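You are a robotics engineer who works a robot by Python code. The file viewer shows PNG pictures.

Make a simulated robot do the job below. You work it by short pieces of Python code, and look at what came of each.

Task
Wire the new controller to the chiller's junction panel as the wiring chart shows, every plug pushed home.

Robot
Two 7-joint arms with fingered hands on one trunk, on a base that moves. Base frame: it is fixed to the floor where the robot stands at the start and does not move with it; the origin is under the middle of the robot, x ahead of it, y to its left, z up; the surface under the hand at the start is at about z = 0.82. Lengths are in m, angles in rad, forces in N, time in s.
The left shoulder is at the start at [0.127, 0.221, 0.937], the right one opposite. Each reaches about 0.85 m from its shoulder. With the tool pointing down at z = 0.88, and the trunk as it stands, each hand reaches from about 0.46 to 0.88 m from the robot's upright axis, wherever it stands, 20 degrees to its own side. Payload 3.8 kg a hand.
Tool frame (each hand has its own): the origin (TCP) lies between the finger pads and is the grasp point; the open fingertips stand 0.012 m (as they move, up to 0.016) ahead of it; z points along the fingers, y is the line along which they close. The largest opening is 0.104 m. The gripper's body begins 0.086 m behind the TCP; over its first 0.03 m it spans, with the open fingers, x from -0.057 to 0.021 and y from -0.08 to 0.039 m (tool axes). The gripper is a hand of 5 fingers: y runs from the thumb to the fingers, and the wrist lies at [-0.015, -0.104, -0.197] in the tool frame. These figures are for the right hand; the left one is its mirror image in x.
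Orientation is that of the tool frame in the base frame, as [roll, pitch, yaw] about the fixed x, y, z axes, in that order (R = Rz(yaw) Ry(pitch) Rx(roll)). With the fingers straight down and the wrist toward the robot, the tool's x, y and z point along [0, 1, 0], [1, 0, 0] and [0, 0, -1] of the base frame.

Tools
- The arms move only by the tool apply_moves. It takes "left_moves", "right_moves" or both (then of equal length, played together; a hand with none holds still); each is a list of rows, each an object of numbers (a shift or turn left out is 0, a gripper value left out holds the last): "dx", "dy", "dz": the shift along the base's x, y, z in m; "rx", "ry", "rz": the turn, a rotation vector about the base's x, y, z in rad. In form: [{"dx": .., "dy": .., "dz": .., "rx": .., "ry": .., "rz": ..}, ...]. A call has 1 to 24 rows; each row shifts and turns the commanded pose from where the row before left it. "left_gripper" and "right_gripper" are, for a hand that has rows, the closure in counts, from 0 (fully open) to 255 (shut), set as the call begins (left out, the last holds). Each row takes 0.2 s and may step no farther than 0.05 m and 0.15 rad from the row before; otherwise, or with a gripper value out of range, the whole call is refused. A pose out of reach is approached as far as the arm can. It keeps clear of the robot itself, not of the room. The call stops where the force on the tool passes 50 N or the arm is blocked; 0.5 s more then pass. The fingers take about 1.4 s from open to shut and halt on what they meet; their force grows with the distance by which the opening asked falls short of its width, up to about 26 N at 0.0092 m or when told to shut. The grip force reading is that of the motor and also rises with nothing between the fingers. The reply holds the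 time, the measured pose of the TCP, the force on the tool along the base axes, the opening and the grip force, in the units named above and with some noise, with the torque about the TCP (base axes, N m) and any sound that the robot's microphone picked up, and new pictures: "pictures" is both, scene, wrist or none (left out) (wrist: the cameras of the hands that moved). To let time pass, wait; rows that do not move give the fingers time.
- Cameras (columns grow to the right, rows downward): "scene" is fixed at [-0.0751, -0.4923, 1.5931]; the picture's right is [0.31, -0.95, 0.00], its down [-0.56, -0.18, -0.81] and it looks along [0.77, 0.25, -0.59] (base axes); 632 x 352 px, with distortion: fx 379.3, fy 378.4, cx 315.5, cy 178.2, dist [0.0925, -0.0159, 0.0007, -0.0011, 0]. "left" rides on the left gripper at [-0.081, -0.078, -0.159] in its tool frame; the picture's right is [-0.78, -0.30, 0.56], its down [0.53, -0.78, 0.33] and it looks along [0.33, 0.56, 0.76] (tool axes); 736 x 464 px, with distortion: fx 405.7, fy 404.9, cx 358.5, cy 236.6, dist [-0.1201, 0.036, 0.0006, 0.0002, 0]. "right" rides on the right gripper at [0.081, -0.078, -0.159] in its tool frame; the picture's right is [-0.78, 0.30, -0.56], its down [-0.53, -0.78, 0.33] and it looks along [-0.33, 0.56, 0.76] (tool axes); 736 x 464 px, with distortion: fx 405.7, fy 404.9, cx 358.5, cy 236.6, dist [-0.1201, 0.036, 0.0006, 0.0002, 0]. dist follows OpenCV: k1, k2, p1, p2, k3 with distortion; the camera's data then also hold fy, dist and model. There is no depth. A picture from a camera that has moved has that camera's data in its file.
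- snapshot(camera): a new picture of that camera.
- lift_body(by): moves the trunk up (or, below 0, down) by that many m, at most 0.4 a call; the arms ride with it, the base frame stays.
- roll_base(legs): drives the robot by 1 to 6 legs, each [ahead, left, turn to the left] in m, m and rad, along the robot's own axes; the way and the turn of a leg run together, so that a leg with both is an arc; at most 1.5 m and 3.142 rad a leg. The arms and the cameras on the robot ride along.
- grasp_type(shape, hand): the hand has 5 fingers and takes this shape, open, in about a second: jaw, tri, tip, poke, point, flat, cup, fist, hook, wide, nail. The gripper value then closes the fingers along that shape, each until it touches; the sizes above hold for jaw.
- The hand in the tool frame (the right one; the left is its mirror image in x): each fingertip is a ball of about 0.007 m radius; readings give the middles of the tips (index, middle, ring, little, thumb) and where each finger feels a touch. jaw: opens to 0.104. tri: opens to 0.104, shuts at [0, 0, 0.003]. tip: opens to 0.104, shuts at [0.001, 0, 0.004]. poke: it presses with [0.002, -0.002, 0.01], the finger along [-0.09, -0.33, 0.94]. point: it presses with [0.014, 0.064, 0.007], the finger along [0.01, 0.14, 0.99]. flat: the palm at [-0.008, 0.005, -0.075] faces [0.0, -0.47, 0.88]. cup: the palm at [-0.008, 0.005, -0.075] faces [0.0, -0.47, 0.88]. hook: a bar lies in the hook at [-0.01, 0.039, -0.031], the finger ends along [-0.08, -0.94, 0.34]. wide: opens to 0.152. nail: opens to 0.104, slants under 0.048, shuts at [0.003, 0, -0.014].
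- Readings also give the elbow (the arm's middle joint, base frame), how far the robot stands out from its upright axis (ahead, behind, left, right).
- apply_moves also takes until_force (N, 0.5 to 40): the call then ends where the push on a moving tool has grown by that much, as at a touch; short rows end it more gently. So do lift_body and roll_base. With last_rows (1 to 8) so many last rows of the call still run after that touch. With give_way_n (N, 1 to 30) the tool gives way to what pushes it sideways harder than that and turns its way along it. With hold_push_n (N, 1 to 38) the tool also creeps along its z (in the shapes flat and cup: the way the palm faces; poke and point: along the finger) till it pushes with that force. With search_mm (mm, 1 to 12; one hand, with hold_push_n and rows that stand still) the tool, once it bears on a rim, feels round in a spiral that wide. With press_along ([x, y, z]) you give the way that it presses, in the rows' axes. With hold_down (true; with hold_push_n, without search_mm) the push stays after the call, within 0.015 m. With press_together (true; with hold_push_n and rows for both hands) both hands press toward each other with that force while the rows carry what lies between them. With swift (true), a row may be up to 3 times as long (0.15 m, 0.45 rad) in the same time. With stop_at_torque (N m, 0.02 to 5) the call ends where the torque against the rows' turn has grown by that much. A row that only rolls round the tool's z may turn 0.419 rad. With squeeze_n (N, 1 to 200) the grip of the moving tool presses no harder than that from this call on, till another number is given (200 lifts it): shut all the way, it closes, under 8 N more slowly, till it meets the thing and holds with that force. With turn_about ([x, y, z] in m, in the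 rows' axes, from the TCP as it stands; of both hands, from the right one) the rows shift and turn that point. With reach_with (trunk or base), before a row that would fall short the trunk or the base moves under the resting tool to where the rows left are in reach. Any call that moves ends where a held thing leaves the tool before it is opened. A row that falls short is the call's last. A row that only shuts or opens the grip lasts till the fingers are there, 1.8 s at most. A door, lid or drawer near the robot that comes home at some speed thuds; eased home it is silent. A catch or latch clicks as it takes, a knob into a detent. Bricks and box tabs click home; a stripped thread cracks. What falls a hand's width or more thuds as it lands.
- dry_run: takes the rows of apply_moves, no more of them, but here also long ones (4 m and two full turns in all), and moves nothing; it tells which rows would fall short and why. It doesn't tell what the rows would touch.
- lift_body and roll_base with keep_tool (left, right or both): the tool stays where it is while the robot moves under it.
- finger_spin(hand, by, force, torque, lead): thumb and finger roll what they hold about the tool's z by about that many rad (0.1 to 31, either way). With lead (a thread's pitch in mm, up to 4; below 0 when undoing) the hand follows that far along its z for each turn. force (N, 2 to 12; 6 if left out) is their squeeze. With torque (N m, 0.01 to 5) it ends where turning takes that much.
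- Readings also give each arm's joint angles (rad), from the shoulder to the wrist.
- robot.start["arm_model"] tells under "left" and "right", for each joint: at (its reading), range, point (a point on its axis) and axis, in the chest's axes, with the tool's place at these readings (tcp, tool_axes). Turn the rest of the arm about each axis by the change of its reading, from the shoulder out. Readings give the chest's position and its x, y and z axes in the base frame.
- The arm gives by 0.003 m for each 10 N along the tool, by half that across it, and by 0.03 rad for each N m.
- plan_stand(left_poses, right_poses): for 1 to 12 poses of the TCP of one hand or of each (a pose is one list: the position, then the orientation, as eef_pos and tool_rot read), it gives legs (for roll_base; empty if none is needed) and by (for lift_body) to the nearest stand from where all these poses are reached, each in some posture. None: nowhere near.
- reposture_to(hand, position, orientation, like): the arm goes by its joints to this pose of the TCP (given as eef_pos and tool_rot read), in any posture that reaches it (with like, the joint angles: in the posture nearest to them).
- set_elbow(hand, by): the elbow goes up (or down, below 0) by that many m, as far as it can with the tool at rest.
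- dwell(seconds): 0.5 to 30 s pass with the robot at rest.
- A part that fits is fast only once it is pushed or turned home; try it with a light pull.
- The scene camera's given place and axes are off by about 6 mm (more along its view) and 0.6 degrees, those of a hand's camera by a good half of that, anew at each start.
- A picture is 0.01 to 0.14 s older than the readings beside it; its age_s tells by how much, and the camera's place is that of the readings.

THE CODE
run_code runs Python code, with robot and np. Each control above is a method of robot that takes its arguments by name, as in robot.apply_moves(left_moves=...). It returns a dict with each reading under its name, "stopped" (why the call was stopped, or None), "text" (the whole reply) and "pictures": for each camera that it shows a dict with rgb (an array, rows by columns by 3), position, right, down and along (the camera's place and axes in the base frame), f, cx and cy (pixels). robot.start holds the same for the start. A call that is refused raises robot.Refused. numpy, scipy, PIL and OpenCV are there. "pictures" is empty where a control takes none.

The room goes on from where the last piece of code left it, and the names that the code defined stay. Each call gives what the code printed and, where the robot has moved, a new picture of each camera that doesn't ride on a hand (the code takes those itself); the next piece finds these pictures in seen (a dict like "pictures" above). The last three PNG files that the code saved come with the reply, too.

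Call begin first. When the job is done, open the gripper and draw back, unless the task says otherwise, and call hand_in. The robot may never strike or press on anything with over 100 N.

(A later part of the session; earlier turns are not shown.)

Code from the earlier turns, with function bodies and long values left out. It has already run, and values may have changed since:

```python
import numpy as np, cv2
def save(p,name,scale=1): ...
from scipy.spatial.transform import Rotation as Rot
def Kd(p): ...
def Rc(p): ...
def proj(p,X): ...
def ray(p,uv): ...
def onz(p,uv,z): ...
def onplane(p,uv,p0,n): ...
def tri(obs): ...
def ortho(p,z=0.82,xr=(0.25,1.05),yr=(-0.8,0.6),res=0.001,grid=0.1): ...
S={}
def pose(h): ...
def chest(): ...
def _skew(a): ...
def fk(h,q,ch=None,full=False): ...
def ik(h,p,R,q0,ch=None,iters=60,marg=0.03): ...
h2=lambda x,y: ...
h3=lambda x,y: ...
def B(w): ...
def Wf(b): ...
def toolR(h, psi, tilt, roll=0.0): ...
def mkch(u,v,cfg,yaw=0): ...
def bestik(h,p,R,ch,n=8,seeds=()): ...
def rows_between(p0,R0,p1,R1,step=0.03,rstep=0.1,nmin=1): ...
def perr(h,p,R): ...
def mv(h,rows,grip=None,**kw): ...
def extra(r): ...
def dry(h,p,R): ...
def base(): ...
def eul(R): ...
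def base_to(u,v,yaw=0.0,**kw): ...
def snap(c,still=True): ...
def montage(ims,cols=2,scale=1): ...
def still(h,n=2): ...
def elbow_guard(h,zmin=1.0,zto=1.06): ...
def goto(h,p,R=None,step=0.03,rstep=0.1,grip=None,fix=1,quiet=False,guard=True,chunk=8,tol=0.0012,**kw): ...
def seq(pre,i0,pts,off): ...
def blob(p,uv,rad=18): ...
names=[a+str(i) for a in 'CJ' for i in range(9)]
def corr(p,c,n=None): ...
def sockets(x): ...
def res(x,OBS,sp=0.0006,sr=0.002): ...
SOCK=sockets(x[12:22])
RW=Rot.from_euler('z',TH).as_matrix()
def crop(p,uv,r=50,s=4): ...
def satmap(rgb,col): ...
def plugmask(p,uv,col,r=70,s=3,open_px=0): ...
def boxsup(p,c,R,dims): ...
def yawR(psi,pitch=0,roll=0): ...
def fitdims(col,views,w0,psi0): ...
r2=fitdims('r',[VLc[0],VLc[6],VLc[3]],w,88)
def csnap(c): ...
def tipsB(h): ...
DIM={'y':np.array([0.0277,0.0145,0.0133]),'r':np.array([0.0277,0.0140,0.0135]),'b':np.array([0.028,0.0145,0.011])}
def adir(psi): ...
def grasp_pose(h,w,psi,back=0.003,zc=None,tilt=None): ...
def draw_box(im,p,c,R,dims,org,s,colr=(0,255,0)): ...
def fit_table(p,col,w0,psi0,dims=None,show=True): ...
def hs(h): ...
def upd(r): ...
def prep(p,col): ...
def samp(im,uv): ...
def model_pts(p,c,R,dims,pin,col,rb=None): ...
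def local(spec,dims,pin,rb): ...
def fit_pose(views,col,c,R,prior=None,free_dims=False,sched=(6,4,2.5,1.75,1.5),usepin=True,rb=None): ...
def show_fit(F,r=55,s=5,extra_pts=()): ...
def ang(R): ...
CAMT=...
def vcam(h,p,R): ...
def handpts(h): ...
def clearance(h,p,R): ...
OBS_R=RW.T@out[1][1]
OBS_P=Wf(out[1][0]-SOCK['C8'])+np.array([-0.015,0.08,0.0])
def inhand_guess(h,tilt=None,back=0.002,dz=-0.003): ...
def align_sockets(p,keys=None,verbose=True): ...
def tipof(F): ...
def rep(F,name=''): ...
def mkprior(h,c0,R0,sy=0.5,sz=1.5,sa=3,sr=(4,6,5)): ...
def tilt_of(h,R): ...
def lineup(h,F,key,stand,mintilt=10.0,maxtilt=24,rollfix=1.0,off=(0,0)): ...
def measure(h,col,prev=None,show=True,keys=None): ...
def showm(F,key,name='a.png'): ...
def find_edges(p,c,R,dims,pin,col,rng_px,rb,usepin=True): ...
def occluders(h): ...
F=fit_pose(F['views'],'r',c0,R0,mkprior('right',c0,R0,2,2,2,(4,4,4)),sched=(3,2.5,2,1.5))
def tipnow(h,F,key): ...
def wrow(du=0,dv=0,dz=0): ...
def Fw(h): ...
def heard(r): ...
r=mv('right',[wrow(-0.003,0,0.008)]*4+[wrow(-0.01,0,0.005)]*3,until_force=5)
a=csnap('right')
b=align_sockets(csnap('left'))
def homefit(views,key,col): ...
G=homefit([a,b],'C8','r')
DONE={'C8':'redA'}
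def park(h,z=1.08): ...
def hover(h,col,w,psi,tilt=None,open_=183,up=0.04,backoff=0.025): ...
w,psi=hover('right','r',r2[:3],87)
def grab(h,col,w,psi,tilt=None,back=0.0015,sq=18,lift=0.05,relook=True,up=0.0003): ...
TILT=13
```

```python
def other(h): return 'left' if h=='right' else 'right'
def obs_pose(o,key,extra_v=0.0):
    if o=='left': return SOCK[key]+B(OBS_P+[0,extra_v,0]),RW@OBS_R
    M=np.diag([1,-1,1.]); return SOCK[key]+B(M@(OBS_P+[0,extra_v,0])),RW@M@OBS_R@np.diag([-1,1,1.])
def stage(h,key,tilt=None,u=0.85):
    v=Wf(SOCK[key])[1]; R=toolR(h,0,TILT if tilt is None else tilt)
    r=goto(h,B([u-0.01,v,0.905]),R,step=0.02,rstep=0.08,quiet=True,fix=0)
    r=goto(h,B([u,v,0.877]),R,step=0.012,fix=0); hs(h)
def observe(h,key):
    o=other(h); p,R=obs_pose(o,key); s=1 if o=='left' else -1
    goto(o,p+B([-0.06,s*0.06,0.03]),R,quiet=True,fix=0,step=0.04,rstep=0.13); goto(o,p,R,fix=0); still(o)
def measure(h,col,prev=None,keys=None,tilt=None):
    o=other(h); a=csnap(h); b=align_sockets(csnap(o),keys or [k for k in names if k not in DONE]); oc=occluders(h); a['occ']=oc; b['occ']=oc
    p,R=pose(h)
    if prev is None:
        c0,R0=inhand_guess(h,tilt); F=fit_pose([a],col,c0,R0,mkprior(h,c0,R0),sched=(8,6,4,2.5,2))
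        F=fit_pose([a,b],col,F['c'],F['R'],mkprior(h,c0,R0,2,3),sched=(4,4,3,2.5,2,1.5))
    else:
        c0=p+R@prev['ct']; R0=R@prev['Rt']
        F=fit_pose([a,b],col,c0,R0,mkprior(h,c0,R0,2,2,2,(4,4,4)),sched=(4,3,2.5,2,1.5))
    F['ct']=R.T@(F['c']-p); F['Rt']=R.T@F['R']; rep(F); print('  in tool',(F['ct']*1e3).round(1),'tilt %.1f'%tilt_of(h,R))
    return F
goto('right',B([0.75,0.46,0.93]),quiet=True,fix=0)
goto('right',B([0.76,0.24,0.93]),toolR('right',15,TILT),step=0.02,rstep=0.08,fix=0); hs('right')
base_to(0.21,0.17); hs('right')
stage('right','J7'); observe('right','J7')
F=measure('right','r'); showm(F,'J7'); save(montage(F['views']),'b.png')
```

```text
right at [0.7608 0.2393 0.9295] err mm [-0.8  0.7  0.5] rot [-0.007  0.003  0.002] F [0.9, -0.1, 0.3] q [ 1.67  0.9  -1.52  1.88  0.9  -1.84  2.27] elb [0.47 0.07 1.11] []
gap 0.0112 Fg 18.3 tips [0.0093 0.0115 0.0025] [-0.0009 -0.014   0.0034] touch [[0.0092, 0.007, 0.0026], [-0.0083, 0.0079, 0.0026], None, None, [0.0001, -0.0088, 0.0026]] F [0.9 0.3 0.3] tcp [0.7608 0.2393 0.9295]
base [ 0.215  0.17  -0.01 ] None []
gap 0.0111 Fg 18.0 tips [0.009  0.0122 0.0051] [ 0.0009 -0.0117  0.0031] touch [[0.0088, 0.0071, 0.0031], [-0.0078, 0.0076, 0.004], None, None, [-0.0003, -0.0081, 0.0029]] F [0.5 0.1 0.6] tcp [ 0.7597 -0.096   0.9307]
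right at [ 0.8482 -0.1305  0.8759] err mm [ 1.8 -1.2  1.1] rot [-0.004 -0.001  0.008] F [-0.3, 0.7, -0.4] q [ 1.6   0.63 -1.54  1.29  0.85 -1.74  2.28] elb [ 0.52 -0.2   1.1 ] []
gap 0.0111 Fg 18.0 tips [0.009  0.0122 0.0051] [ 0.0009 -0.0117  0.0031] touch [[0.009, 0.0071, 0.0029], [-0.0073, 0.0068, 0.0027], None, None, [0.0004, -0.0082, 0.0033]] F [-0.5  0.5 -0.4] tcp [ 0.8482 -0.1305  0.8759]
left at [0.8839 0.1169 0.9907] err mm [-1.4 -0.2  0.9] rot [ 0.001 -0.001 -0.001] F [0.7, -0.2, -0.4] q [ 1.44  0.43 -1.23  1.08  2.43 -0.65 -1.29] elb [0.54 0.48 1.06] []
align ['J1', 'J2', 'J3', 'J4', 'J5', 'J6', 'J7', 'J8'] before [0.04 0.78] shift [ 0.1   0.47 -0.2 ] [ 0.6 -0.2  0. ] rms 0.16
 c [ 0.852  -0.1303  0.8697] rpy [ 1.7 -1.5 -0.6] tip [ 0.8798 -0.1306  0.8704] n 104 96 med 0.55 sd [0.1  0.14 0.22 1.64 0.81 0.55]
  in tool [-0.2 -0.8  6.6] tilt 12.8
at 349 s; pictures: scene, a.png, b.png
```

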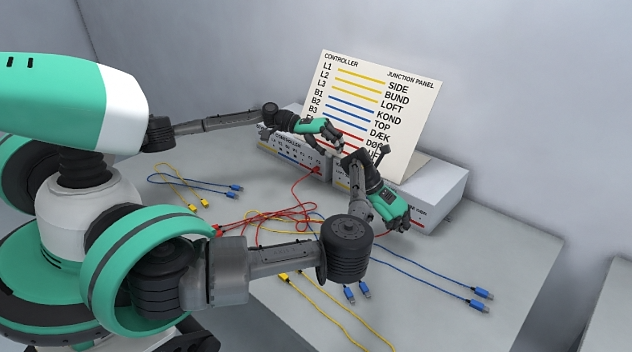

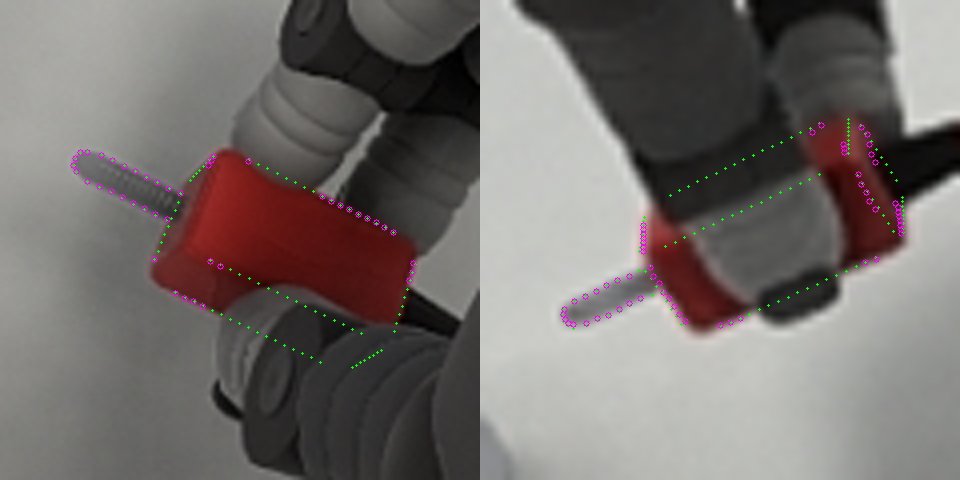

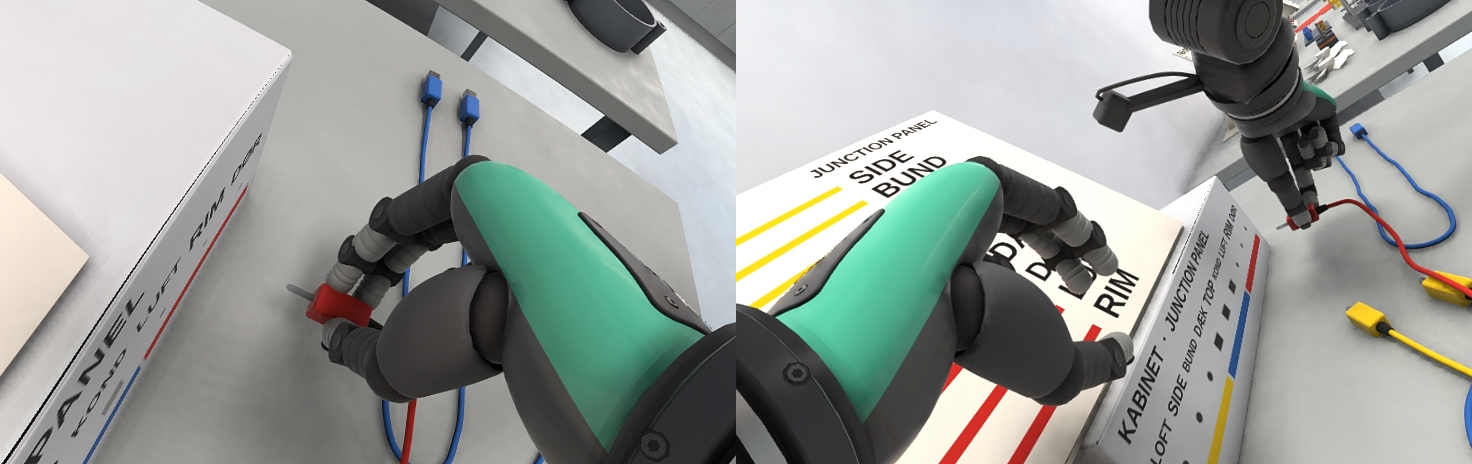

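```python
def approach(h,F,key,stand=0.014,**kw):
    pt,Rt,D=lineup(h,F,key,stand,**kw)
    r=goto(h,pt,Rt,step=0.007,tol=0.0007,quiet=True,guard=False); still(h)
    G=measure(h,F['col'],F); print('  tip-socket mm',(Wf(tipof(G)-SOCK[key])*1e3).round(1)); showm(G,key); return G
def push(h,F,key,fmax=21,off=(0,0),**kw):
    pt,Rt,D=lineup(h,F,key,0.005,off=off,**kw); L=F['pin'][0]*1e3
    r=goto(h,pt,Rt,step=0.003,fix=0,quiet=True,guard=False,until_force=4)
    if r['stopped']: return 'early'
    snapped=False; tgt=np.array(off)*1e3
    for i in range(30):
        t=tipnow(h,F,key); f=Fw(h); lat=np.zeros(2)
        if t[0]<2.5: lat=np.clip((tgt-t[1:])*0.7,-1,1)*1e-3*(np.abs(tgt-t[1:])>0.3)
        else: lat=np.clip(f[1:]*0.15,-0.6,0.6)*1e-3*(np.abs(f[1:])>1.8)
        stp=0.0025 if (f[0]>-6 and t[0]<L-4) else 0.002
        if snapped: stp=0.001
        r=mv(h,[wrow(stp/2,lat[0]/2,lat[1]/2)]*2+[{}]*3); t=tipnow(h,F,key); f=Fw(h)
        print('  ',t.round(1),f.round(1),heard(r),r['stopped'] or '')
        if snapped: return 'home'
        if 'snap' in heard(r) or 'click' in heard(r):
            snapped=True
            if f[0]<-15: return 'home'
        if r['stopped']: return 'stopped'
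        if not snapped and f[0]<-6 and t[0]+f[0]*0.25<3.6: return 'blocked'
        if not snapped and (f[0]<-fmax or t[0]>L+12): return 'nosnap'
    return 'long'
def release(h,F,key,open_=203,pull=1.5):
    for i in range(9):
        f=Fw(h)[0]
        if f>pull: break
        r=mv(h,[wrow(-0.0015 if f<-4 else -0.001)]*(2 if f<-8 else 1)+[{}]*3)
    print('  pull',Fw(h).round(1),tipnow(h,F,key).round(1),heard(r))
    f=Fw(h); r=mv(h,[wrow(0.001,*(np.clip(f[1:]*0.25,-1,1)*1e-3))]+[{}]*2)
    r=mv(h,[{}],open_); still(h); hs(h)
    r=mv(h,[wrow(-0.002,0,0.007)]*4+[wrow(-0.011,0,0.006)]*3,until_force=5); print(r['stopped'] or '',heard(r)); still(h)
    a=csnap(h); b=align_sockets(csnap(other(h)),[k for k in names if k not in DONE and k!=key],False)
    G=homefit([a,b],key,F['col']); showm(G,key,'b.png'); return G
F=approach('right',F,'J7')
```

```text
align ['J1', 'J2', 'J3', 'J4', 'J5', 'J6', 'J7', 'J8'] before [0.01 0.71] shift [ 0.05  0.53 -0.15] [ 0.4 -0.1  0.1] rms 0.16
 c [ 0.8808 -0.1324  0.8714] rpy [ 2.4  0.3 -0. ] tip [ 0.9087 -0.1324  0.8713] n 102 88 med 0.52 sd [0.11 0.12 0.19 1.28 0.82 0.56]
  in tool [1.4 1.1 5.8] tilt 11.1
  tip-socket mm [-12.5  -0.8   0.6]
at 352 s; pictures: scene, a.png
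```

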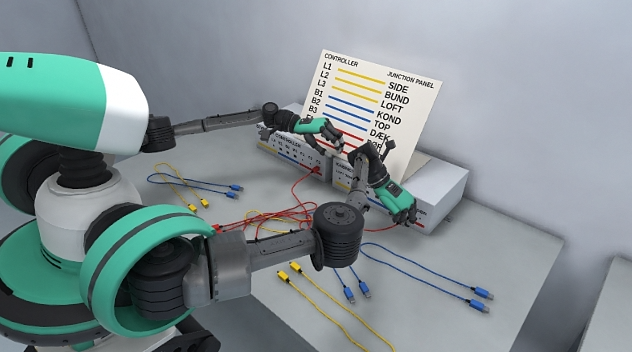

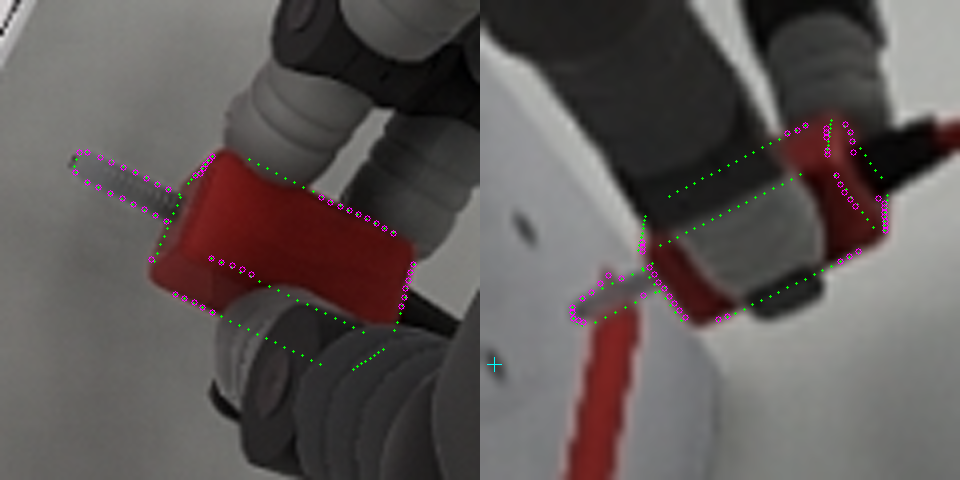

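```python
st=push('right',F,'J7'); print(st)
if st=='home': G=release('right',F,'J7'); DONE['J7']='redA'
```

```text
right at [ 0.8841 -0.1326  0.8769] err mm [ 1.7  2.3 -1. ] rot [ 0.002 -0.004  0.003] F [0.0, -0.1, -0.1] q [ 1.61  0.46 -1.57  1.01  0.8  -1.7   2.16] elb [ 0.54 -0.16  1.1 ] []
   [-3.1 -1.6  0.2] [-0.3  0.1 -0.1]  
   [ 0.1  0.4 -0. ] [ 0.1  0.4 -0.6]  
   [0.5 0.3 0.8] [ 0.1  0.5 -0.4]  
   [ 3.3 -0.6  0.7] [-1.5 -0.1  1.1]  
   [ 6.5 -1.8  0.7] [-4.2 -0.9  1.3]  
   [ 8.6 -2.6 -0. ] [-3.8 -0.6  1. ]  
   [10.1 -0.8  0.6] [-6.5 -0.8  1.2]  
   [11.3 -3.   0.5] [-9.4 -2.   1.6]  
   [12.3 -1.6  0.6] [-11.6  -1.3   1.9]  
   [14.3 -2.4  1.2] [-8.9 -0.5  1.6] snap 
   [15.4 -1.9  0.4] [-9.4 -0.7  1.7]  
home
  pull [ 1.7 -1.7  1.2] [13.7 -0.9  1.1] 
gap 0.0214 Fg 0.1 tips [0.0088 0.0173 0.0031] [-0.0006 -0.0176  0.0025] touch None F [ 0.1 -0.5 -0.2] tcp [ 0.9058 -0.1312  0.8752]
 
J7 c [ 0.9081 -0.1321  0.8699] rpy [ 1.5 -0.2 -1.5] tip [ 0.936  -0.1328  0.87  ] n 156 143 med 0.45 sd [0.07 0.09 0.14 0.76 0.84 0.63]
  offset from home mm [ 0.74 -0.43 -0.77]
at 379 s; pictures: scene, b.png
```

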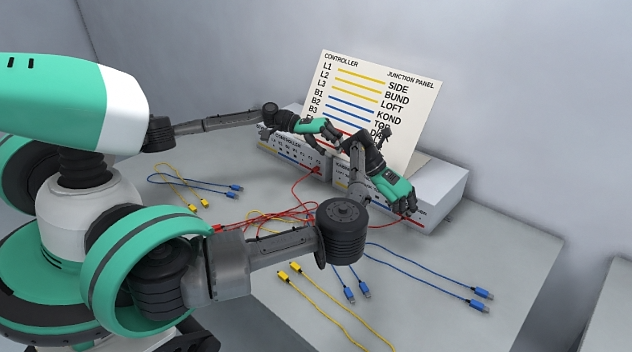

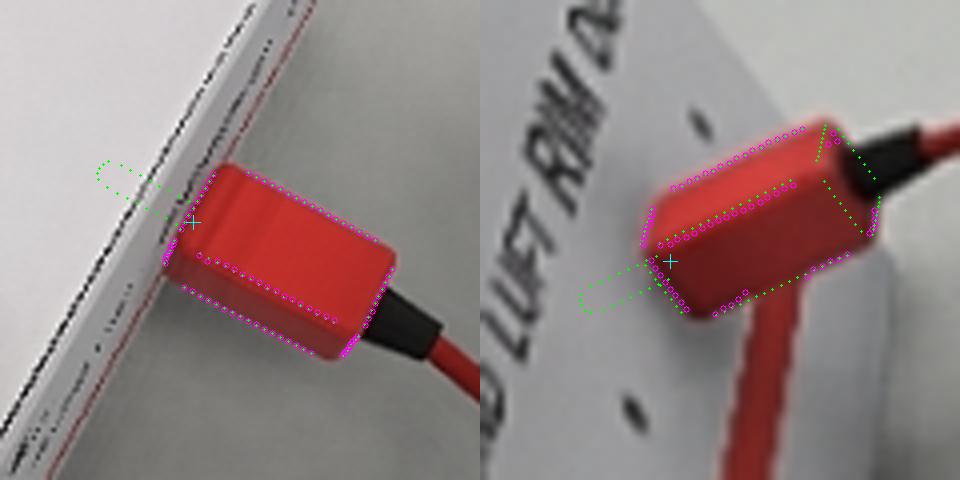

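```python
CMD={}; RES={'left':[],'right':[]}
def reset_track(h):
    CMD[h]=pose(h); RES[h]=[np.zeros(6)]
def mv(h,rows,grip=None,**kw):
    a={h+'_moves':[{k:float(v) for k,v in r.items()} for r in rows]}
    if grip is not None: a[h+'_gripper']=int(grip)
    r=upd(robot.apply_moves(**a,**kw))
    if h not in CMD or r['stopped']: reset_track(h); return r
    p,R=CMD[h]; moved=0
    for w_ in rows:
        d=np.array([w_.get(k,0) for k in('dx','dy','dz')]); rv=np.array([w_.get(k,0) for k in('rx','ry','rz')])
        p=p+d; R=Rot.from_rotvec(rv).as_matrix()@R; moved+=np.linalg.norm(d)+0.2*np.linalg.norm(rv)
    CMD[h]=(p,R); pm,Rm=pose(h); e=np.r_[pm-p,Rot.from_matrix(Rm@R.T).as_rotvec()]
    m=np.mean(RES[h][-6:],0)
    if np.linalg.norm((e-m)[:3])>0.0045 or np.linalg.norm((e-m)[3:])>0.03: reset_track(h)
    elif moved>0.08: RES[h]=[e]
    elif moved>0.001: RES[h].append(e)
    return r
def spose(h):
    p,R=CMD[h]; m=np.mean(RES[h][-6:],0); return p+m[:3],Rot.from_rotvec(m[3:]).as_matrix()@R
def fine(h,p,R,n=3,step=0.006,**kw):
    p0,R0=spose(h); rows=rows_between(p0,R0,p,R,step,0.04,nmin=n)
    for ii in np.array_split(np.arange(len(rows)),n):
        r=mv(h,[rows[i] for i in ii]+[{}],**kw)
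        if r['stopped']: print('STOP',r['stopped']); break
    return r
def ssnap(h):
    a=csnap(h); p,R=pose(h); ps_,Rs=spose(h); D=Rs@R.T
    a['position']=ps_+D@(a['position']-p)
    for k in('right','down','along'): a[k]=D@a[k]
    return a
_bt=base_to
def base_to(u,v,yaw=0.0,**kw):
    r=_bt(u,v,yaw,**kw); reset_track('left'); reset_track('right'); return r
reset_track('left'); reset_track('right')
def lineup(h,F,key,stand,mintilt=10.0,maxtilt=24,rollfix=1.0,off=(0,0)):
    p,R=spose(h); Rp=R@F['Rt']; e=np.radians(ang(Rp)); t=tilt_of(h,R)
    want=np.clip(t+np.degrees(e[1]),mintilt,maxtilt); resid=e[1]-np.radians(want-t)
    roll=(e[0]+np.pi/4)%(np.pi/2)-np.pi/4 if F['col']!='b' else (e[0]+np.pi/2)%np.pi-np.pi/2
    Rt=RW@Rot.from_euler('xyz',[e[0]-roll*rollfix,resid,0]).as_matrix(); D=Rt@Rp.T
    tip=p+R@(F['ct']+F['Rt'][:,0]*(F['dims'][0]/2+F['pin'][0])); tgt=SOCK[key]+B([-stand,off[0],off[1]])
    return tgt+D@(p-tip),D@R,D
def tipnow(h,F,key,sm=False):
    p,R=spose(h) if sm else pose(h); return Wf(p+R@(F['ct']+F['Rt'][:,0]*(F['dims'][0]/2+F['pin'][0]))-SOCK[key])*1e3
def measure(h,col,prev=None,keys=None,tilt=None):
    o=other(h); a=ssnap(h); b=align_sockets(csnap(o),keys or [k for k in names if k not in DONE]); oc=occluders(h); a['occ']=oc; b['occ']=oc
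    p,R=spose(h)
    if prev is None:
        c0,R0=inhand_guess(h,tilt); F=fit_pose([a],col,c0,R0,mkprior(h,c0,R0),sched=(8,6,4,2.5,2))
        F=fit_pose([a,b],col,F['c'],F['R'],mkprior(h,c0,R0,2,3),sched=(4,4,3,2.5,2,1.5))
    else:
        c0=p+R@prev['ct']; R0=R@prev['Rt']
        F=fit_pose([a,b],col,c0,R0,mkprior(h,c0,R0,2,2,2,(4,4,4)),sched=(4,3,2.5,2,1.5))
    F['ct']=R.T@(F['c']-p); F['Rt']=R.T@F['R']; rep(F); print('  in tool',(F['ct']*1e3).round(1),'tilt %.1f'%tilt_of(h,R),'nres',len(RES[h]))
    return F
def stage(h,key,tilt=None,u=0.85):
    v=Wf(SOCK[key])[1]; R=toolR(h,0,TILT if tilt is None else tilt)
    r=goto(h,B([u-0.015,v,0.905]),R,step=0.02,rstep=0.08,quiet=True,fix=0)
    observe(h,key); reset_track(h)
    fine(h,B([u,v,0.877]),R,n=4,step=0.009); hs(h); print('  q',np.round(S[h+'_joint angles'],2),'elbow',Wf(S[h+'_elbow']))
def approach(h,F,key,stand=0.014,**kw):
    pt,Rt,D=lineup(h,F,key,stand,**kw)
    fine(h,pt,Rt,n=4,step=0.007); still(h)
    G=measure(h,F['col'],F); print('  tip-socket mm',(Wf(tipof(G)-SOCK[key])*1e3).round(1)); showm(G,key); return G
def push(h,F,key,fmax=21,off=(0,0),**kw):
    pt,Rt,D=lineup(h,F,key,0.002,off=off,**kw); L=F['pin'][0]*1e3
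    r=fine(h,pt,Rt,n=1,step=0.003,until_force=4)
    if r['stopped']: return 'early'
    snapped=False; d=-2.0
    for i in range(30):
        f=Fw(h); lat=np.zeros(2)
        if d>4: lat=np.clip(f[1:]*0.15,-0.6,0.6)*1e-3*(np.abs(f[1:])>1.8)
        stp=0.003 if (f[0]>-3 and d<1) else 0.002
        if snapped: stp=0.001
        r=mv(h,[wrow(stp/2,lat[0]/2,lat[1]/2)]*2+[{}]*3); t=tipnow(h,F,key); f=Fw(h); d+=stp*1e3
        print('  cmd %.0f'%d,t.round(1),f.round(1),heard(r),r['stopped'] or '')
        if snapped: return 'home'
        if 'snap' in heard(r) or 'click' in heard(r):
            snapped=True
            if f[0]<-15: return 'home'
        if r['stopped']: return 'stopped'
        if not snapped and f[0]<-6 and d+f[0]*0.35<3.2: return 'blocked'
        if not snapped and (f[0]<-fmax or d>L+14): return 'nosnap'
    return 'long'
def orthoW(p,z=0.825,ur=(0.42,0.95),vr=(-0.5,0.8),res=0.001):
    us=np.arange(ur[1],ur[0],-res); vs=np.arange(vr[1],vr[0],-res); UU,VV=np.meshgrid(us,vs,indexing='ij')
    uv=proj(p,B(np.c_[UU.ravel(),VV.ravel(),np.full(UU.size,z)])).astype(np.float32).reshape(len(us),len(vs),2)
    im=cv2.remap(p['rgb'],uv[...,0],uv[...,1],cv2.INTER_CUBIC)
    for x in np.arange(np.ceil(ur[0]*10)/10,ur[1],0.1):
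        r=int(round((ur[1]-x)/res))
        if 0<=r<im.shape[0]: im[r,::4]=(0,120,0); cv2.putText(im,'%.1f'%x,(2,r-2),0,0.45,(0,160,0),1)
    for y in np.arange(np.ceil(vr[0]*10)/10,vr[1],0.1):
        c=int(round((vr[1]-y)/res))
        if 0<=c<im.shape[1]: im[::4,c]=(0,120,0); cv2.putText(im,'%.1f'%y,(c+2,12),0,0.45,(0,160,0),1)
    return im
def survey(h,w,vr=None,psi=None):
    s=1 if h=='left' else -1
    goto(h,B(w),toolR(h,-s*90 if psi is None else psi,0),quiet=True,fix=0,step=0.04,rstep=0.13); still(h); p=csnap(h)
    return p
park('left'); park('right')
pS=survey('left',(0.66,0.42,1.05)); save(pS,'a.png',2); save(orthoW(pS,vr=(-0.3,0.6),res=0.0007),'b.png')
```

```text
left at [0.6347 0.5502 1.0833] err mm [-0.  -0.3 -3.3] rot [ 0.005 -0.004  0.003] F [0.0, -0.4, -0.3] q [ 2.55  1.7  -1.83  2.14  1.5  -1.51  0.46] elb [0.27 0.68 1.11] []
right at [ 0.8015 -0.1306  0.9733] err mm [-1.5  0.2 -3.3] rot [ 0.001  0.004 -0.   ] F [0.8, -0.3, 0.3] q [ 1.78  0.74 -1.57  1.56  0.94 -1.97  2.28] elb [ 0.5  -0.23  1.14] []
at 390 s; pictures: scene, a.png, b.png
```

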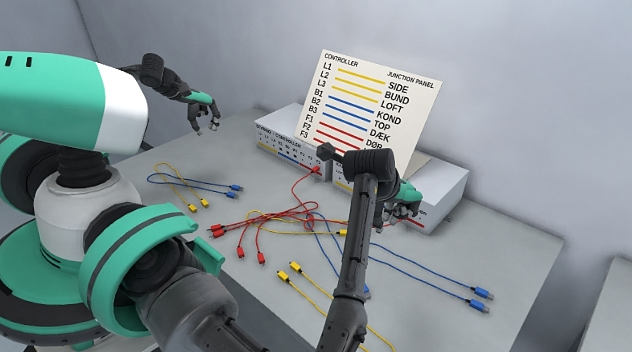

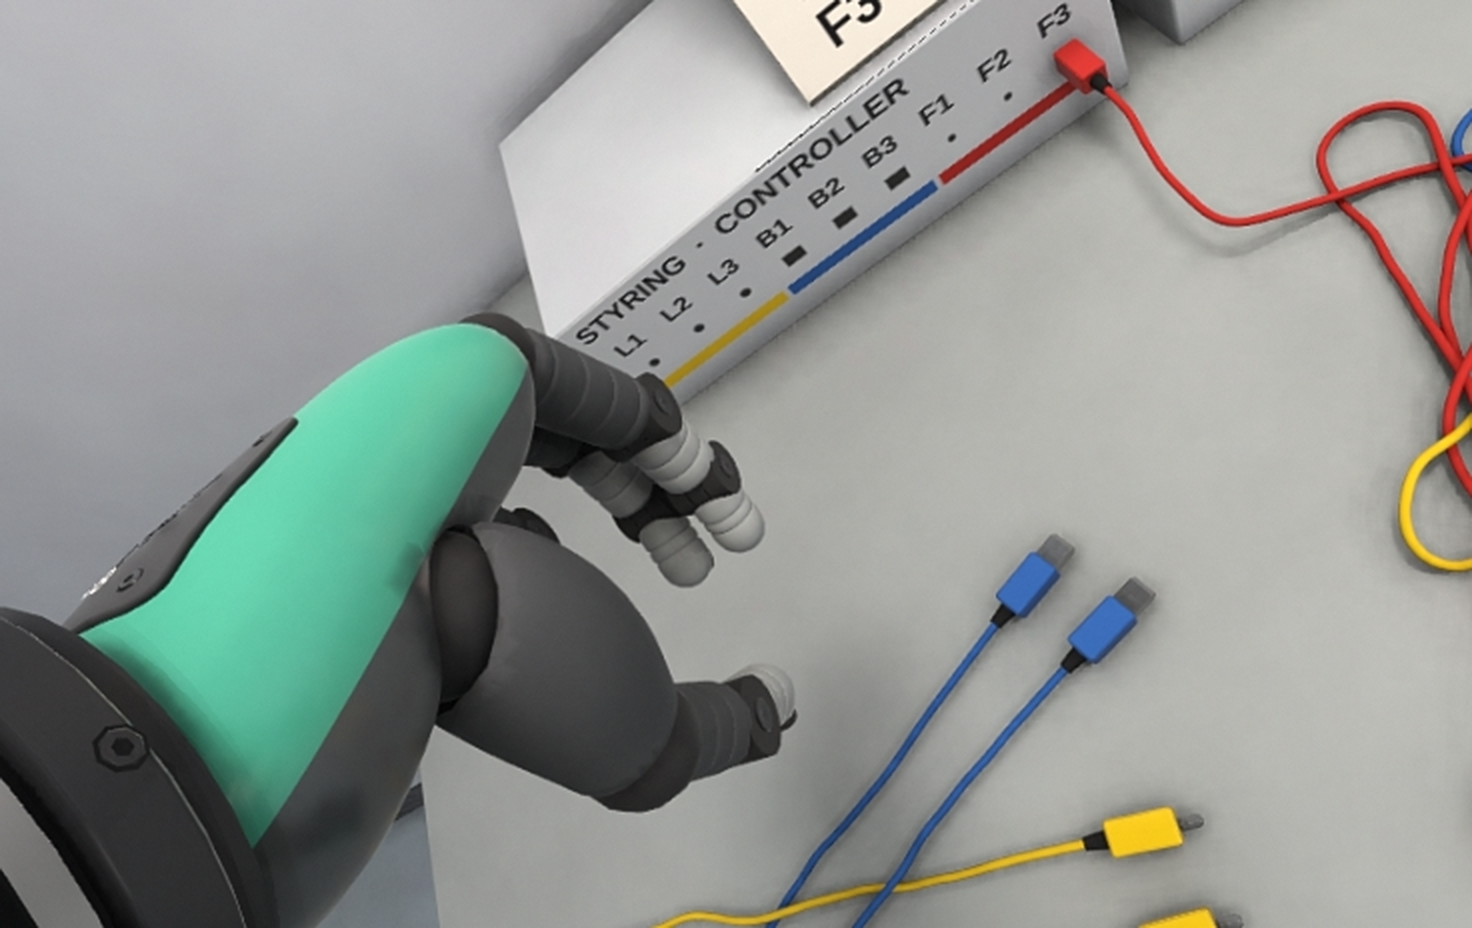

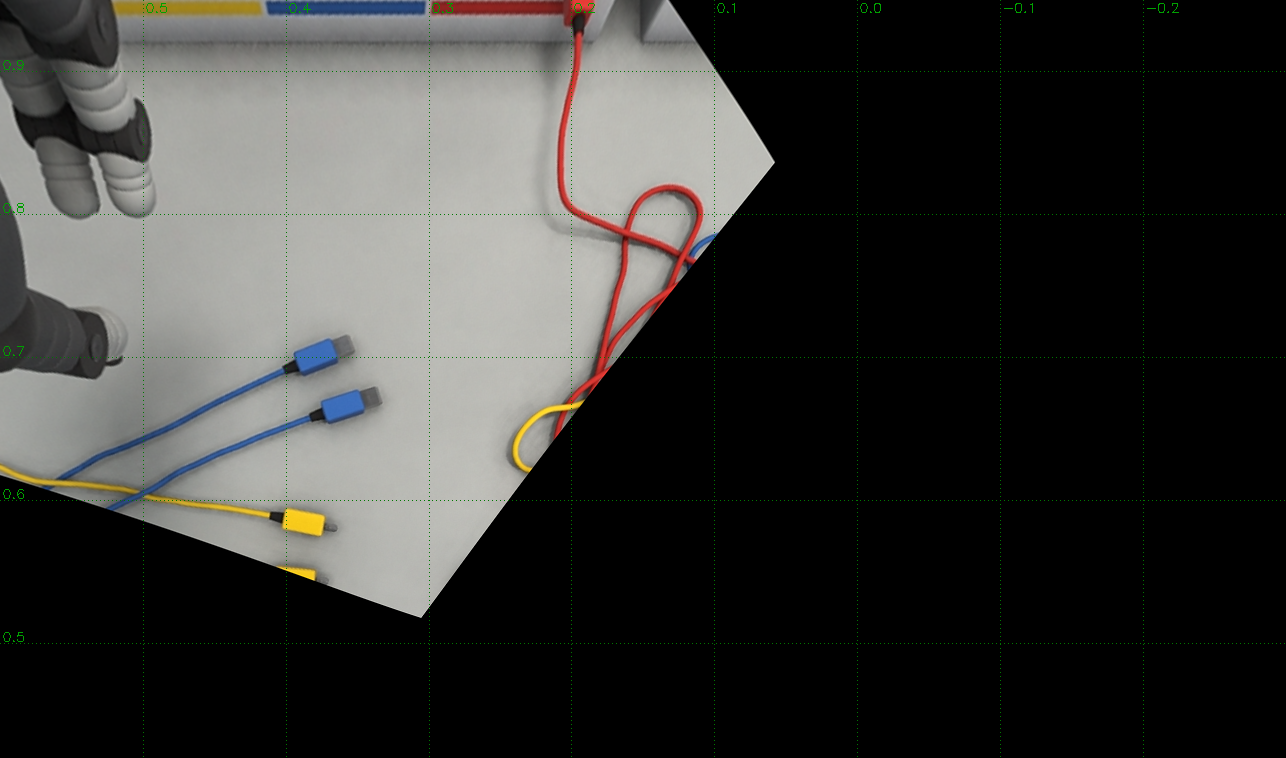

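```python
def look(h,w,height=0.40,psi=None,px=None,tilt=0,roll=0):
    s=1 if h=='left' else -1; R=toolR(h,-s*90 if psi is None else psi,tilt,roll)
    if px is None: px=(530,215) if h=='left' else (190,215)
    v=R@CAMT[h][1]@np.array([(px[0]-358)/405,(px[1]-236)/405,1]); c=B([w[0],w[1],0.825])-v*height/(-v[2]); p=c-R@CAMT[h][0]
    goto(h,p,R,quiet=True,fix=0,step=0.04,rstep=0.13); still(h); return csnap(h)
pS=look('left',(0.68,0.08),0.40,roll=-12); save(pS,'a.png',2); save(orthoW(pS,vr=(-0.3,0.4),res=0.0006),'b.png'); print(Wf(pose('left')[0]))
```

```text
left at [0.6265 0.1751 1.0518] err mm [-1.1 -3.2  1.5] rot [-0.004  0.005  0.   ] F [-0.3, 0.4, -1.0] q [ 2.42  0.52 -1.82  2.01  1.72 -1.38  1.46] elb [0.48 0.51 1.29] []
[0.6267 0.1748 1.0517]
at 393 s; pictures: scene, a.png, b.png
```

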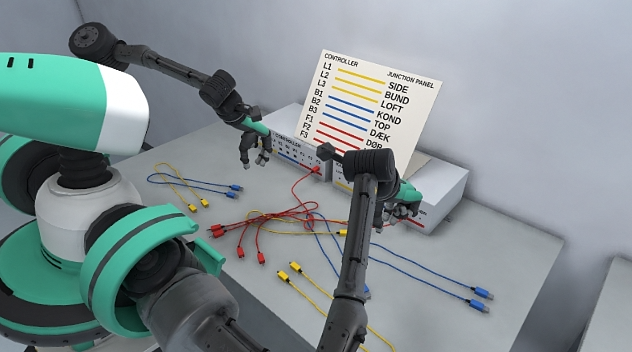

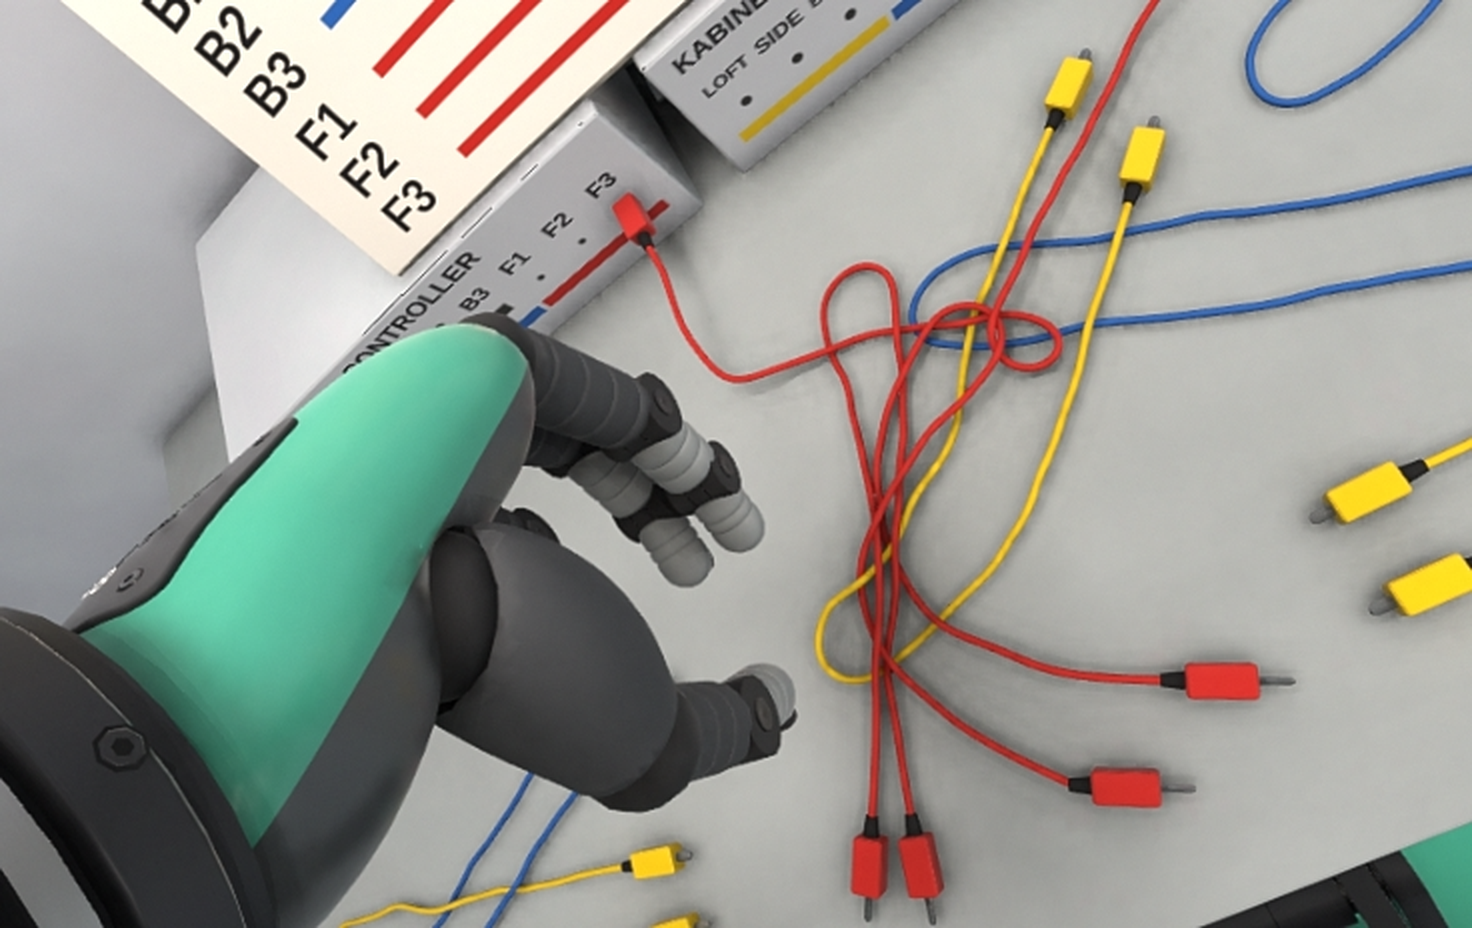

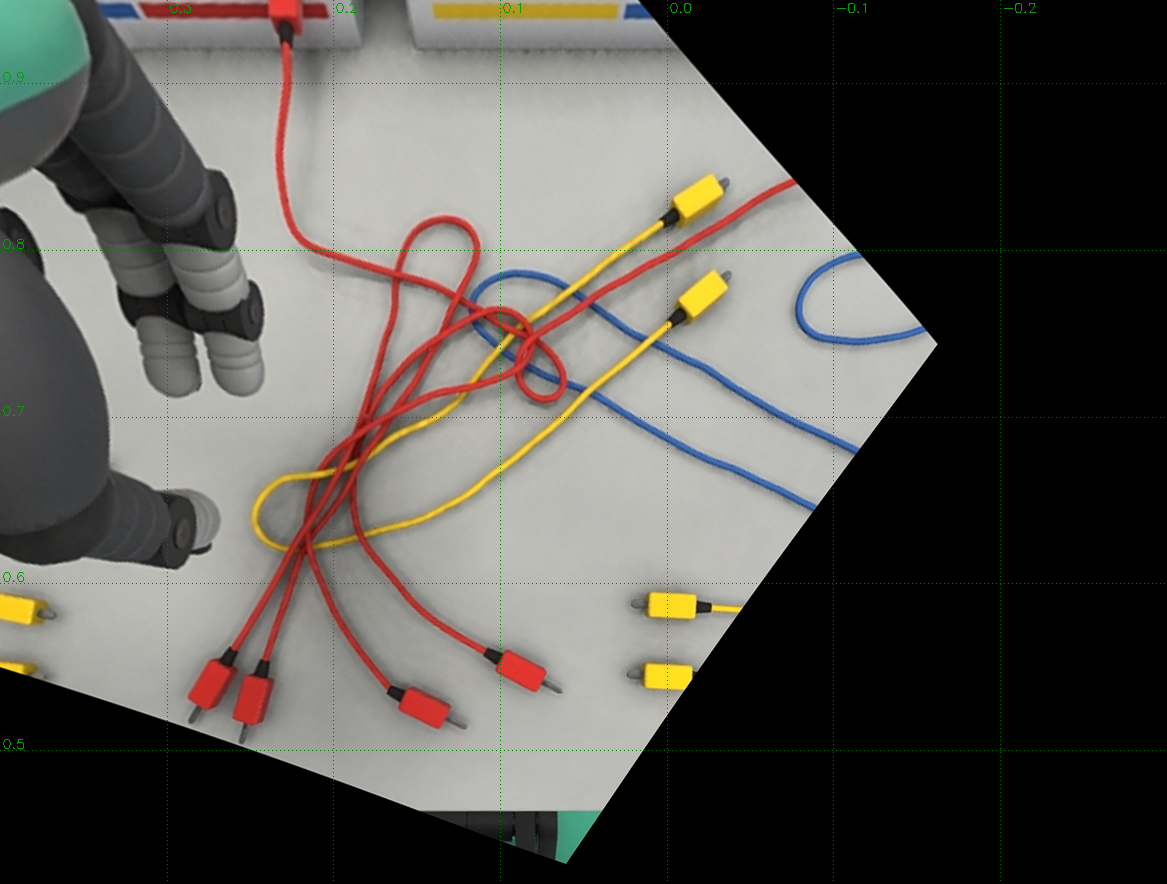

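```python
wB1,psB1,i1=fit_table(pS,'r',(0.54,0.272),153); wB2,psB2,i2=fit_table(pS,'r',(0.53,0.248),166)
wC1,psC1,i3=fit_table(pS,'r',(0.527,0.145),-115); wC2,psC2,i4=fit_table(pS,'r',(0.548,0.088),-118)
park('left')
def check(h,w,psi,ub,vb,tilt=None,zs=(0.835,0.94)):
    u0,v0,a=base(); c,C=chest(); ch=(c+B([ub-u0,vb-v0,0]),C); q=np.array(S[h+'_joint angles']); out=[]
    for z in zs:
        q,e,mg,pts=ik(h,B([w[0],w[1],z]),toolR(h,psi,TILT if tilt is None else tilt),q,ch); out.append((round(e,3),round(mg,2),np.round(q,1),np.round(Wf(pts[3]),2)))
    return out
for ub in (0.0,0.1,0.2):
    for vb in (0.35,0.5): print(ub,vb,check('right',wB1,psB1,ub,vb))
```

```text
plug r [0.5402 0.2713 0.8277] psi 149.1 rms 0.34
plug r [0.5311 0.2473 0.8277] psi 164.4 rms 0.30
plug r [0.5261 0.1453 0.8277] psi -116.0 rms 0.42
plug r [0.5481 0.0879 0.8277] psi -117.5 rms 0.37
left at [0.6325 0.5481 1.0809] err mm [ 2.2  1.9 -0.9] rot [ 0.004 -0.    -0.004] F [0.1, 0.4, 0.0] q [ 2.53  1.7  -1.79  2.15  1.5  -1.52  0.47] elb [0.27 0.68 1.11] []
0.0 0.35 [(np.float64(0.0), np.float64(1.02), array([ 1.4,  0.7, -1.3,  1.5,  1.7, -1. , -0.4]), array([ 0.27, -0.05,  1.04])), (np.float64(0.0), np.float64(0.81), array([ 1.5,  0.7, -1.2,  1.5,  1.7, -1.2, -0.2]), array([ 0.28, -0.05,  1.07]))]
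0.0 0.5 [(np.float64(0.0), np.float64(0.88), array([ 1.3,  1. , -1.2,  1.4,  1.9, -1.1, -0.7]), array([0.22, 0.05, 1.05])), (np.float64(0.0), np.float64(0.67), array([ 1.4,  1. , -1.1,  1.5,  1.9, -1.3, -0.6]), array([0.23, 0.05, 1.07]))]
0.1 0.35 [(np.float64(0.0), np.float64(0.56), array([ 1.4,  1. , -1.5,  1.9,  1.6, -0.9, -0.1]), array([ 0.33, -0.1 ,  1.06])), (np.float64(0.0), np.float64(0.51), array([ 1.5,  1. , -1.2,  2. ,  1.7, -1.1, -0. ]), array([ 0.33, -0.1 ,  1.08]))]
0.1 0.5 [(np.float64(0.0), np.float64(0.65), array([ 1.3,  1.3, -1.4,  1.9,  2. , -0.9, -0.6]), array([0.25, 0.  , 1.08])), (np.float64(0.0), np.float64(0.6), array([ 1.4,  1.3, -1.1,  1.9,  2. , -1.2, -0.5]), array([0.25, 0.  , 1.1 ]))]
0.2 0.35 [(np.float64(0.0), np.float64(0.19), array([ 1.4,  1.2, -1.5,  2.3,  1.4, -0.8,  0.1]), array([ 0.38, -0.13,  1.07])), (np.float64(0.0), np.float64(0.13), array([ 1.5,  1.2, -1.3,  2.4,  1.7, -1. ,  0.2]), array([ 0.38, -0.14,  1.1 ]))]
0.2 0.5 [(np.float64(0.0), np.float64(0.28), array([ 1.4,  1.6, -1.5,  2.2,  1.9, -0.8, -0.6]), array([ 0.27, -0.01,  1.12])), (np.float64(0.0), np.float64(0.23), array([ 1.5,  1.7, -1.3,  2.3,  2.1, -1.1, -0.5]), array([ 0.25, -0.02,  1.13]))]
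at 396 s; pictures: scene
```

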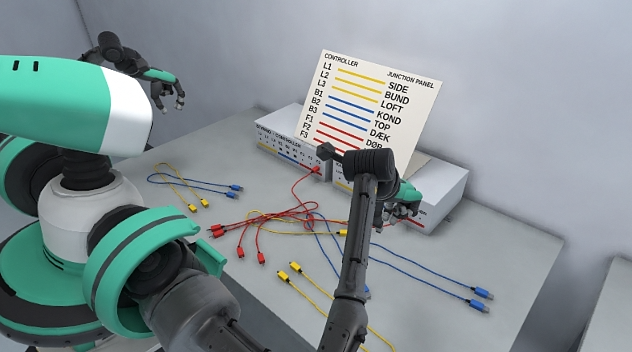

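```python
def hover(h,col,w,psi,tilt=None,open_=183,up=0.04,backoff=0.025,zc=0.95):
    pg,Rg=grasp_pose(h,w,psi,back=0.002,tilt=tilt); ph=pg+B(-adir(psi)*backoff)+[0,0,up]
    p,R=pose(h); far=np.linalg.norm((ph-p)[:2])>0.04 or Rot.from_matrix(Rg@R.T).magnitude()>0.4
    if far:
        if p[2]<zc-0.015: goto(h,[p[0],p[1],zc],quiet=True,fix=0)
        r=goto(h,[ph[0],ph[1],zc],Rg,quiet=True,fix=0,grip=open_,step=0.04,rstep=0.13)
        if r['stopped']: return None
        dp,dr=perr(h,[ph[0],ph[1],zc],Rg)
        if np.linalg.norm(dp)>0.015 or np.linalg.norm(dr)>0.08: print('not reached'); return None
    goto(h,ph,Rg,grip=open_,fix=0); still(h)
    pic=csnap(h); w,psi,im=fit_table(pic,col,w,psi); 
    save(montage([pic['rgb'],cv2.resize(im,(464,464))]),'a.png'); global HP; HP=pic
    return w,psi
base_to(0.08,0.45)
w,psi=hover('right','r',wB1,psB1,open_=200,backoff=0.03)
wB2,psB2,i2=fit_table(HP,'r',wB2,psB2)
```

```text
base [ 0.079  0.453 -0.013] None []
right at [0.5683 0.2537 0.8731] err mm [ 0.   0.7 -0.5] rot [-0.003  0.002 -0.001] F [0.7, -0.6, 0.5] q [ 1.61  1.12 -1.61  1.72  2.04 -0.96 -0.58] elb [ 0.28 -0.02  1.11] []
plug r [0.5384 0.269  0.8277] psi 149.3 rms 0.50
plug r [0.5293 0.2452 0.8277] psi 164.1 rms 0.46
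at 402 s; pictures: scene, a.png
```

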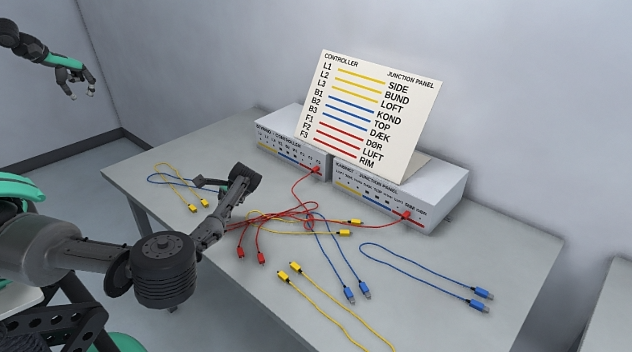

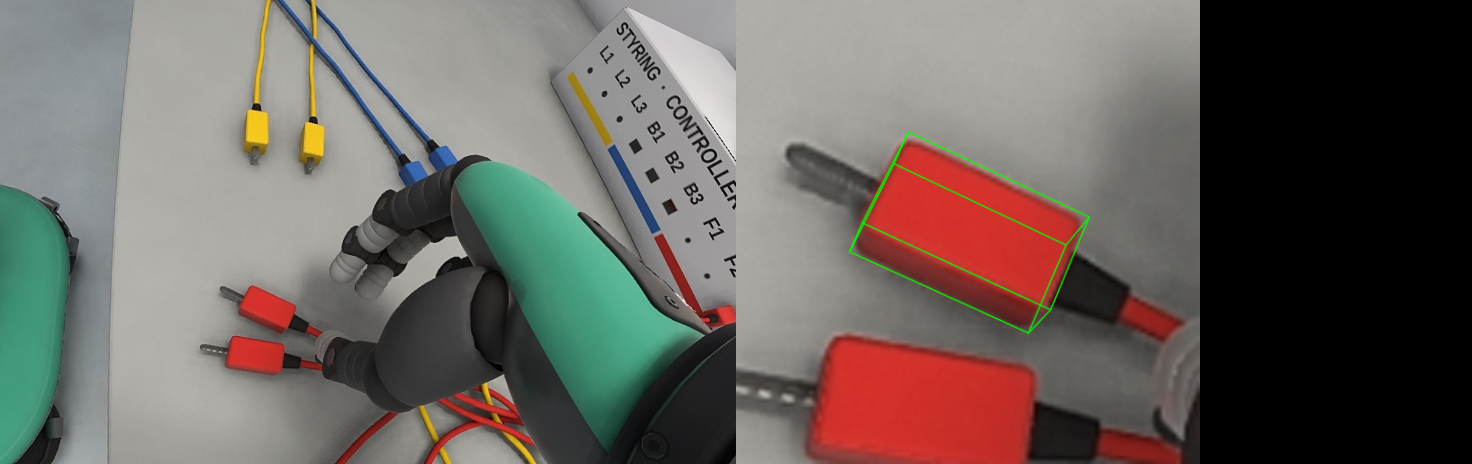

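```python
pg,Rg=grasp_pose('right',w,psi,back=0.0015,zc=0.8330); yb=Rg[:,1]; ab=B(adir(psi))
print(S['right_fingertips'])
st=pg+ab*0.026+yb*0.002
goto('right',st+[0,0,0.025],Rg,quiet=True,fix=0); goto('right',st,Rg,step=0.006,fix=0,guard=False,until_force=3); hs('right')
i0=crop(csnap('right'),(350,310),80,3)
r=goto('right',pg+yb*0.002,Rg,step=0.003,fix=0,guard=False,until_force=3,chunk=12); hs('right')
p=csnap('right'); save(montage([i0,crop(p,(350,310),80,3)]),'a.png')
```

```text
[[0.0083, 0.0184, 0.0046], [-0.0093, 0.0178, 0.0039], [-0.0255, -0.0073, -0.0545], [-0.0362, -0.0084, -0.0618], [0.0, -0.0195, 0.0032]]
right at [0.52   0.2826 0.8371] err mm [-0.9  0.2 -0.5] rot [-0.002  0.001  0.005] F [0.8, -0.1, 0.2] q [ 1.57  1.18 -1.68  1.91  1.92 -0.81 -0.46] elb [ 0.26 -0.03  1.1 ] []
gap 0.0231 Fg 0.0 tips [0.0083 0.0184 0.0046] [ 0.     -0.0195  0.0032] touch None F [0.8 0.2 0.2] tcp [0.52   0.2826 0.8371]
right at [0.5405 0.2689 0.837 ] err mm [ 1.   0.6 -0.4] rot [-0.001  0.001 -0.006] F [-0.2, 0.5, 0.6] q [ 1.55  1.14 -1.65  1.81  1.98 -0.86 -0.55] elb [ 0.27 -0.03  1.1 ] []
gap 0.0233 Fg 0.0 tips [0.0083 0.0184 0.0046] [ 0.     -0.0195  0.0032] touch None F [-0.4  0.4  0.6] tcp [0.5405 0.2689 0.837 ]
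at 407 s; pictures: scene, a.png
```

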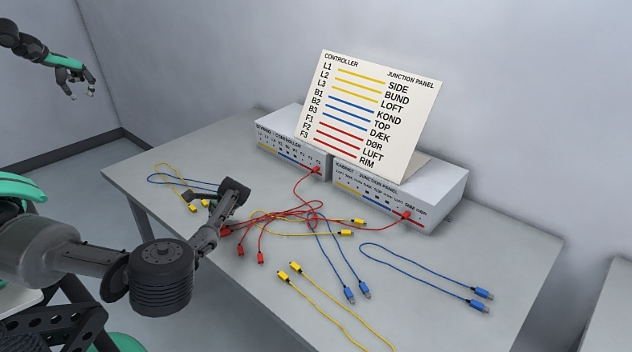

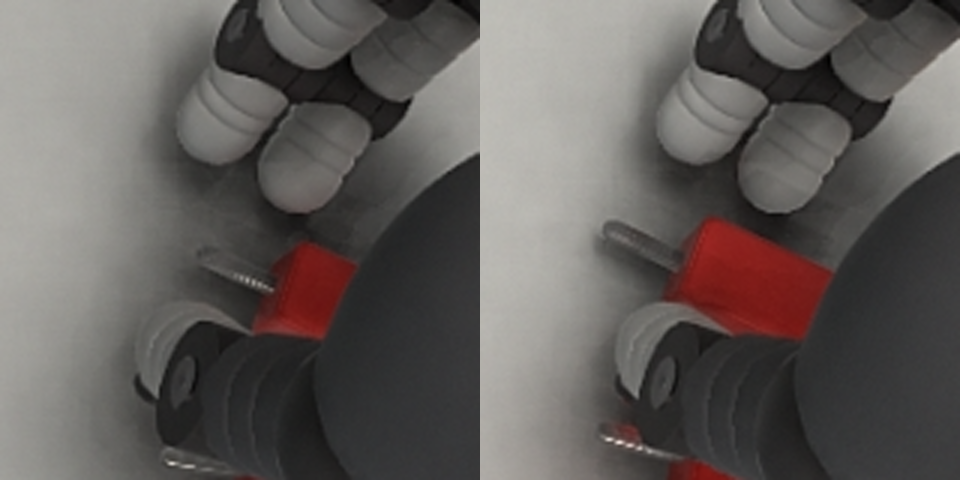

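```python
mv('right',[dict(dz=0.01)]*3)
w,psi=hover('right','r',w-adir(psi)*0.015,psi,open_=200,backoff=0.035)
wB2,psB2,i2=fit_table(HP,'r',wB2-adir(psB2)*0.01,psB2)
```

```text
right at [0.5853 0.2426 0.8721] err mm [-1.5 -0.6  0.5] rot [0.    0.005 0.003] F [0.0, 0.5, -0.6] q [ 1.65  1.09 -1.65  1.63  2.09 -0.98 -0.64] elb [ 0.29 -0.02  1.11] []
plug r [0.5501 0.2616 0.8277] psi 149.9 rms 0.50
plug r [0.5453 0.2348 0.8277] psi 162.9 rms 0.43
at 412 s; pictures: scene, a.png
```

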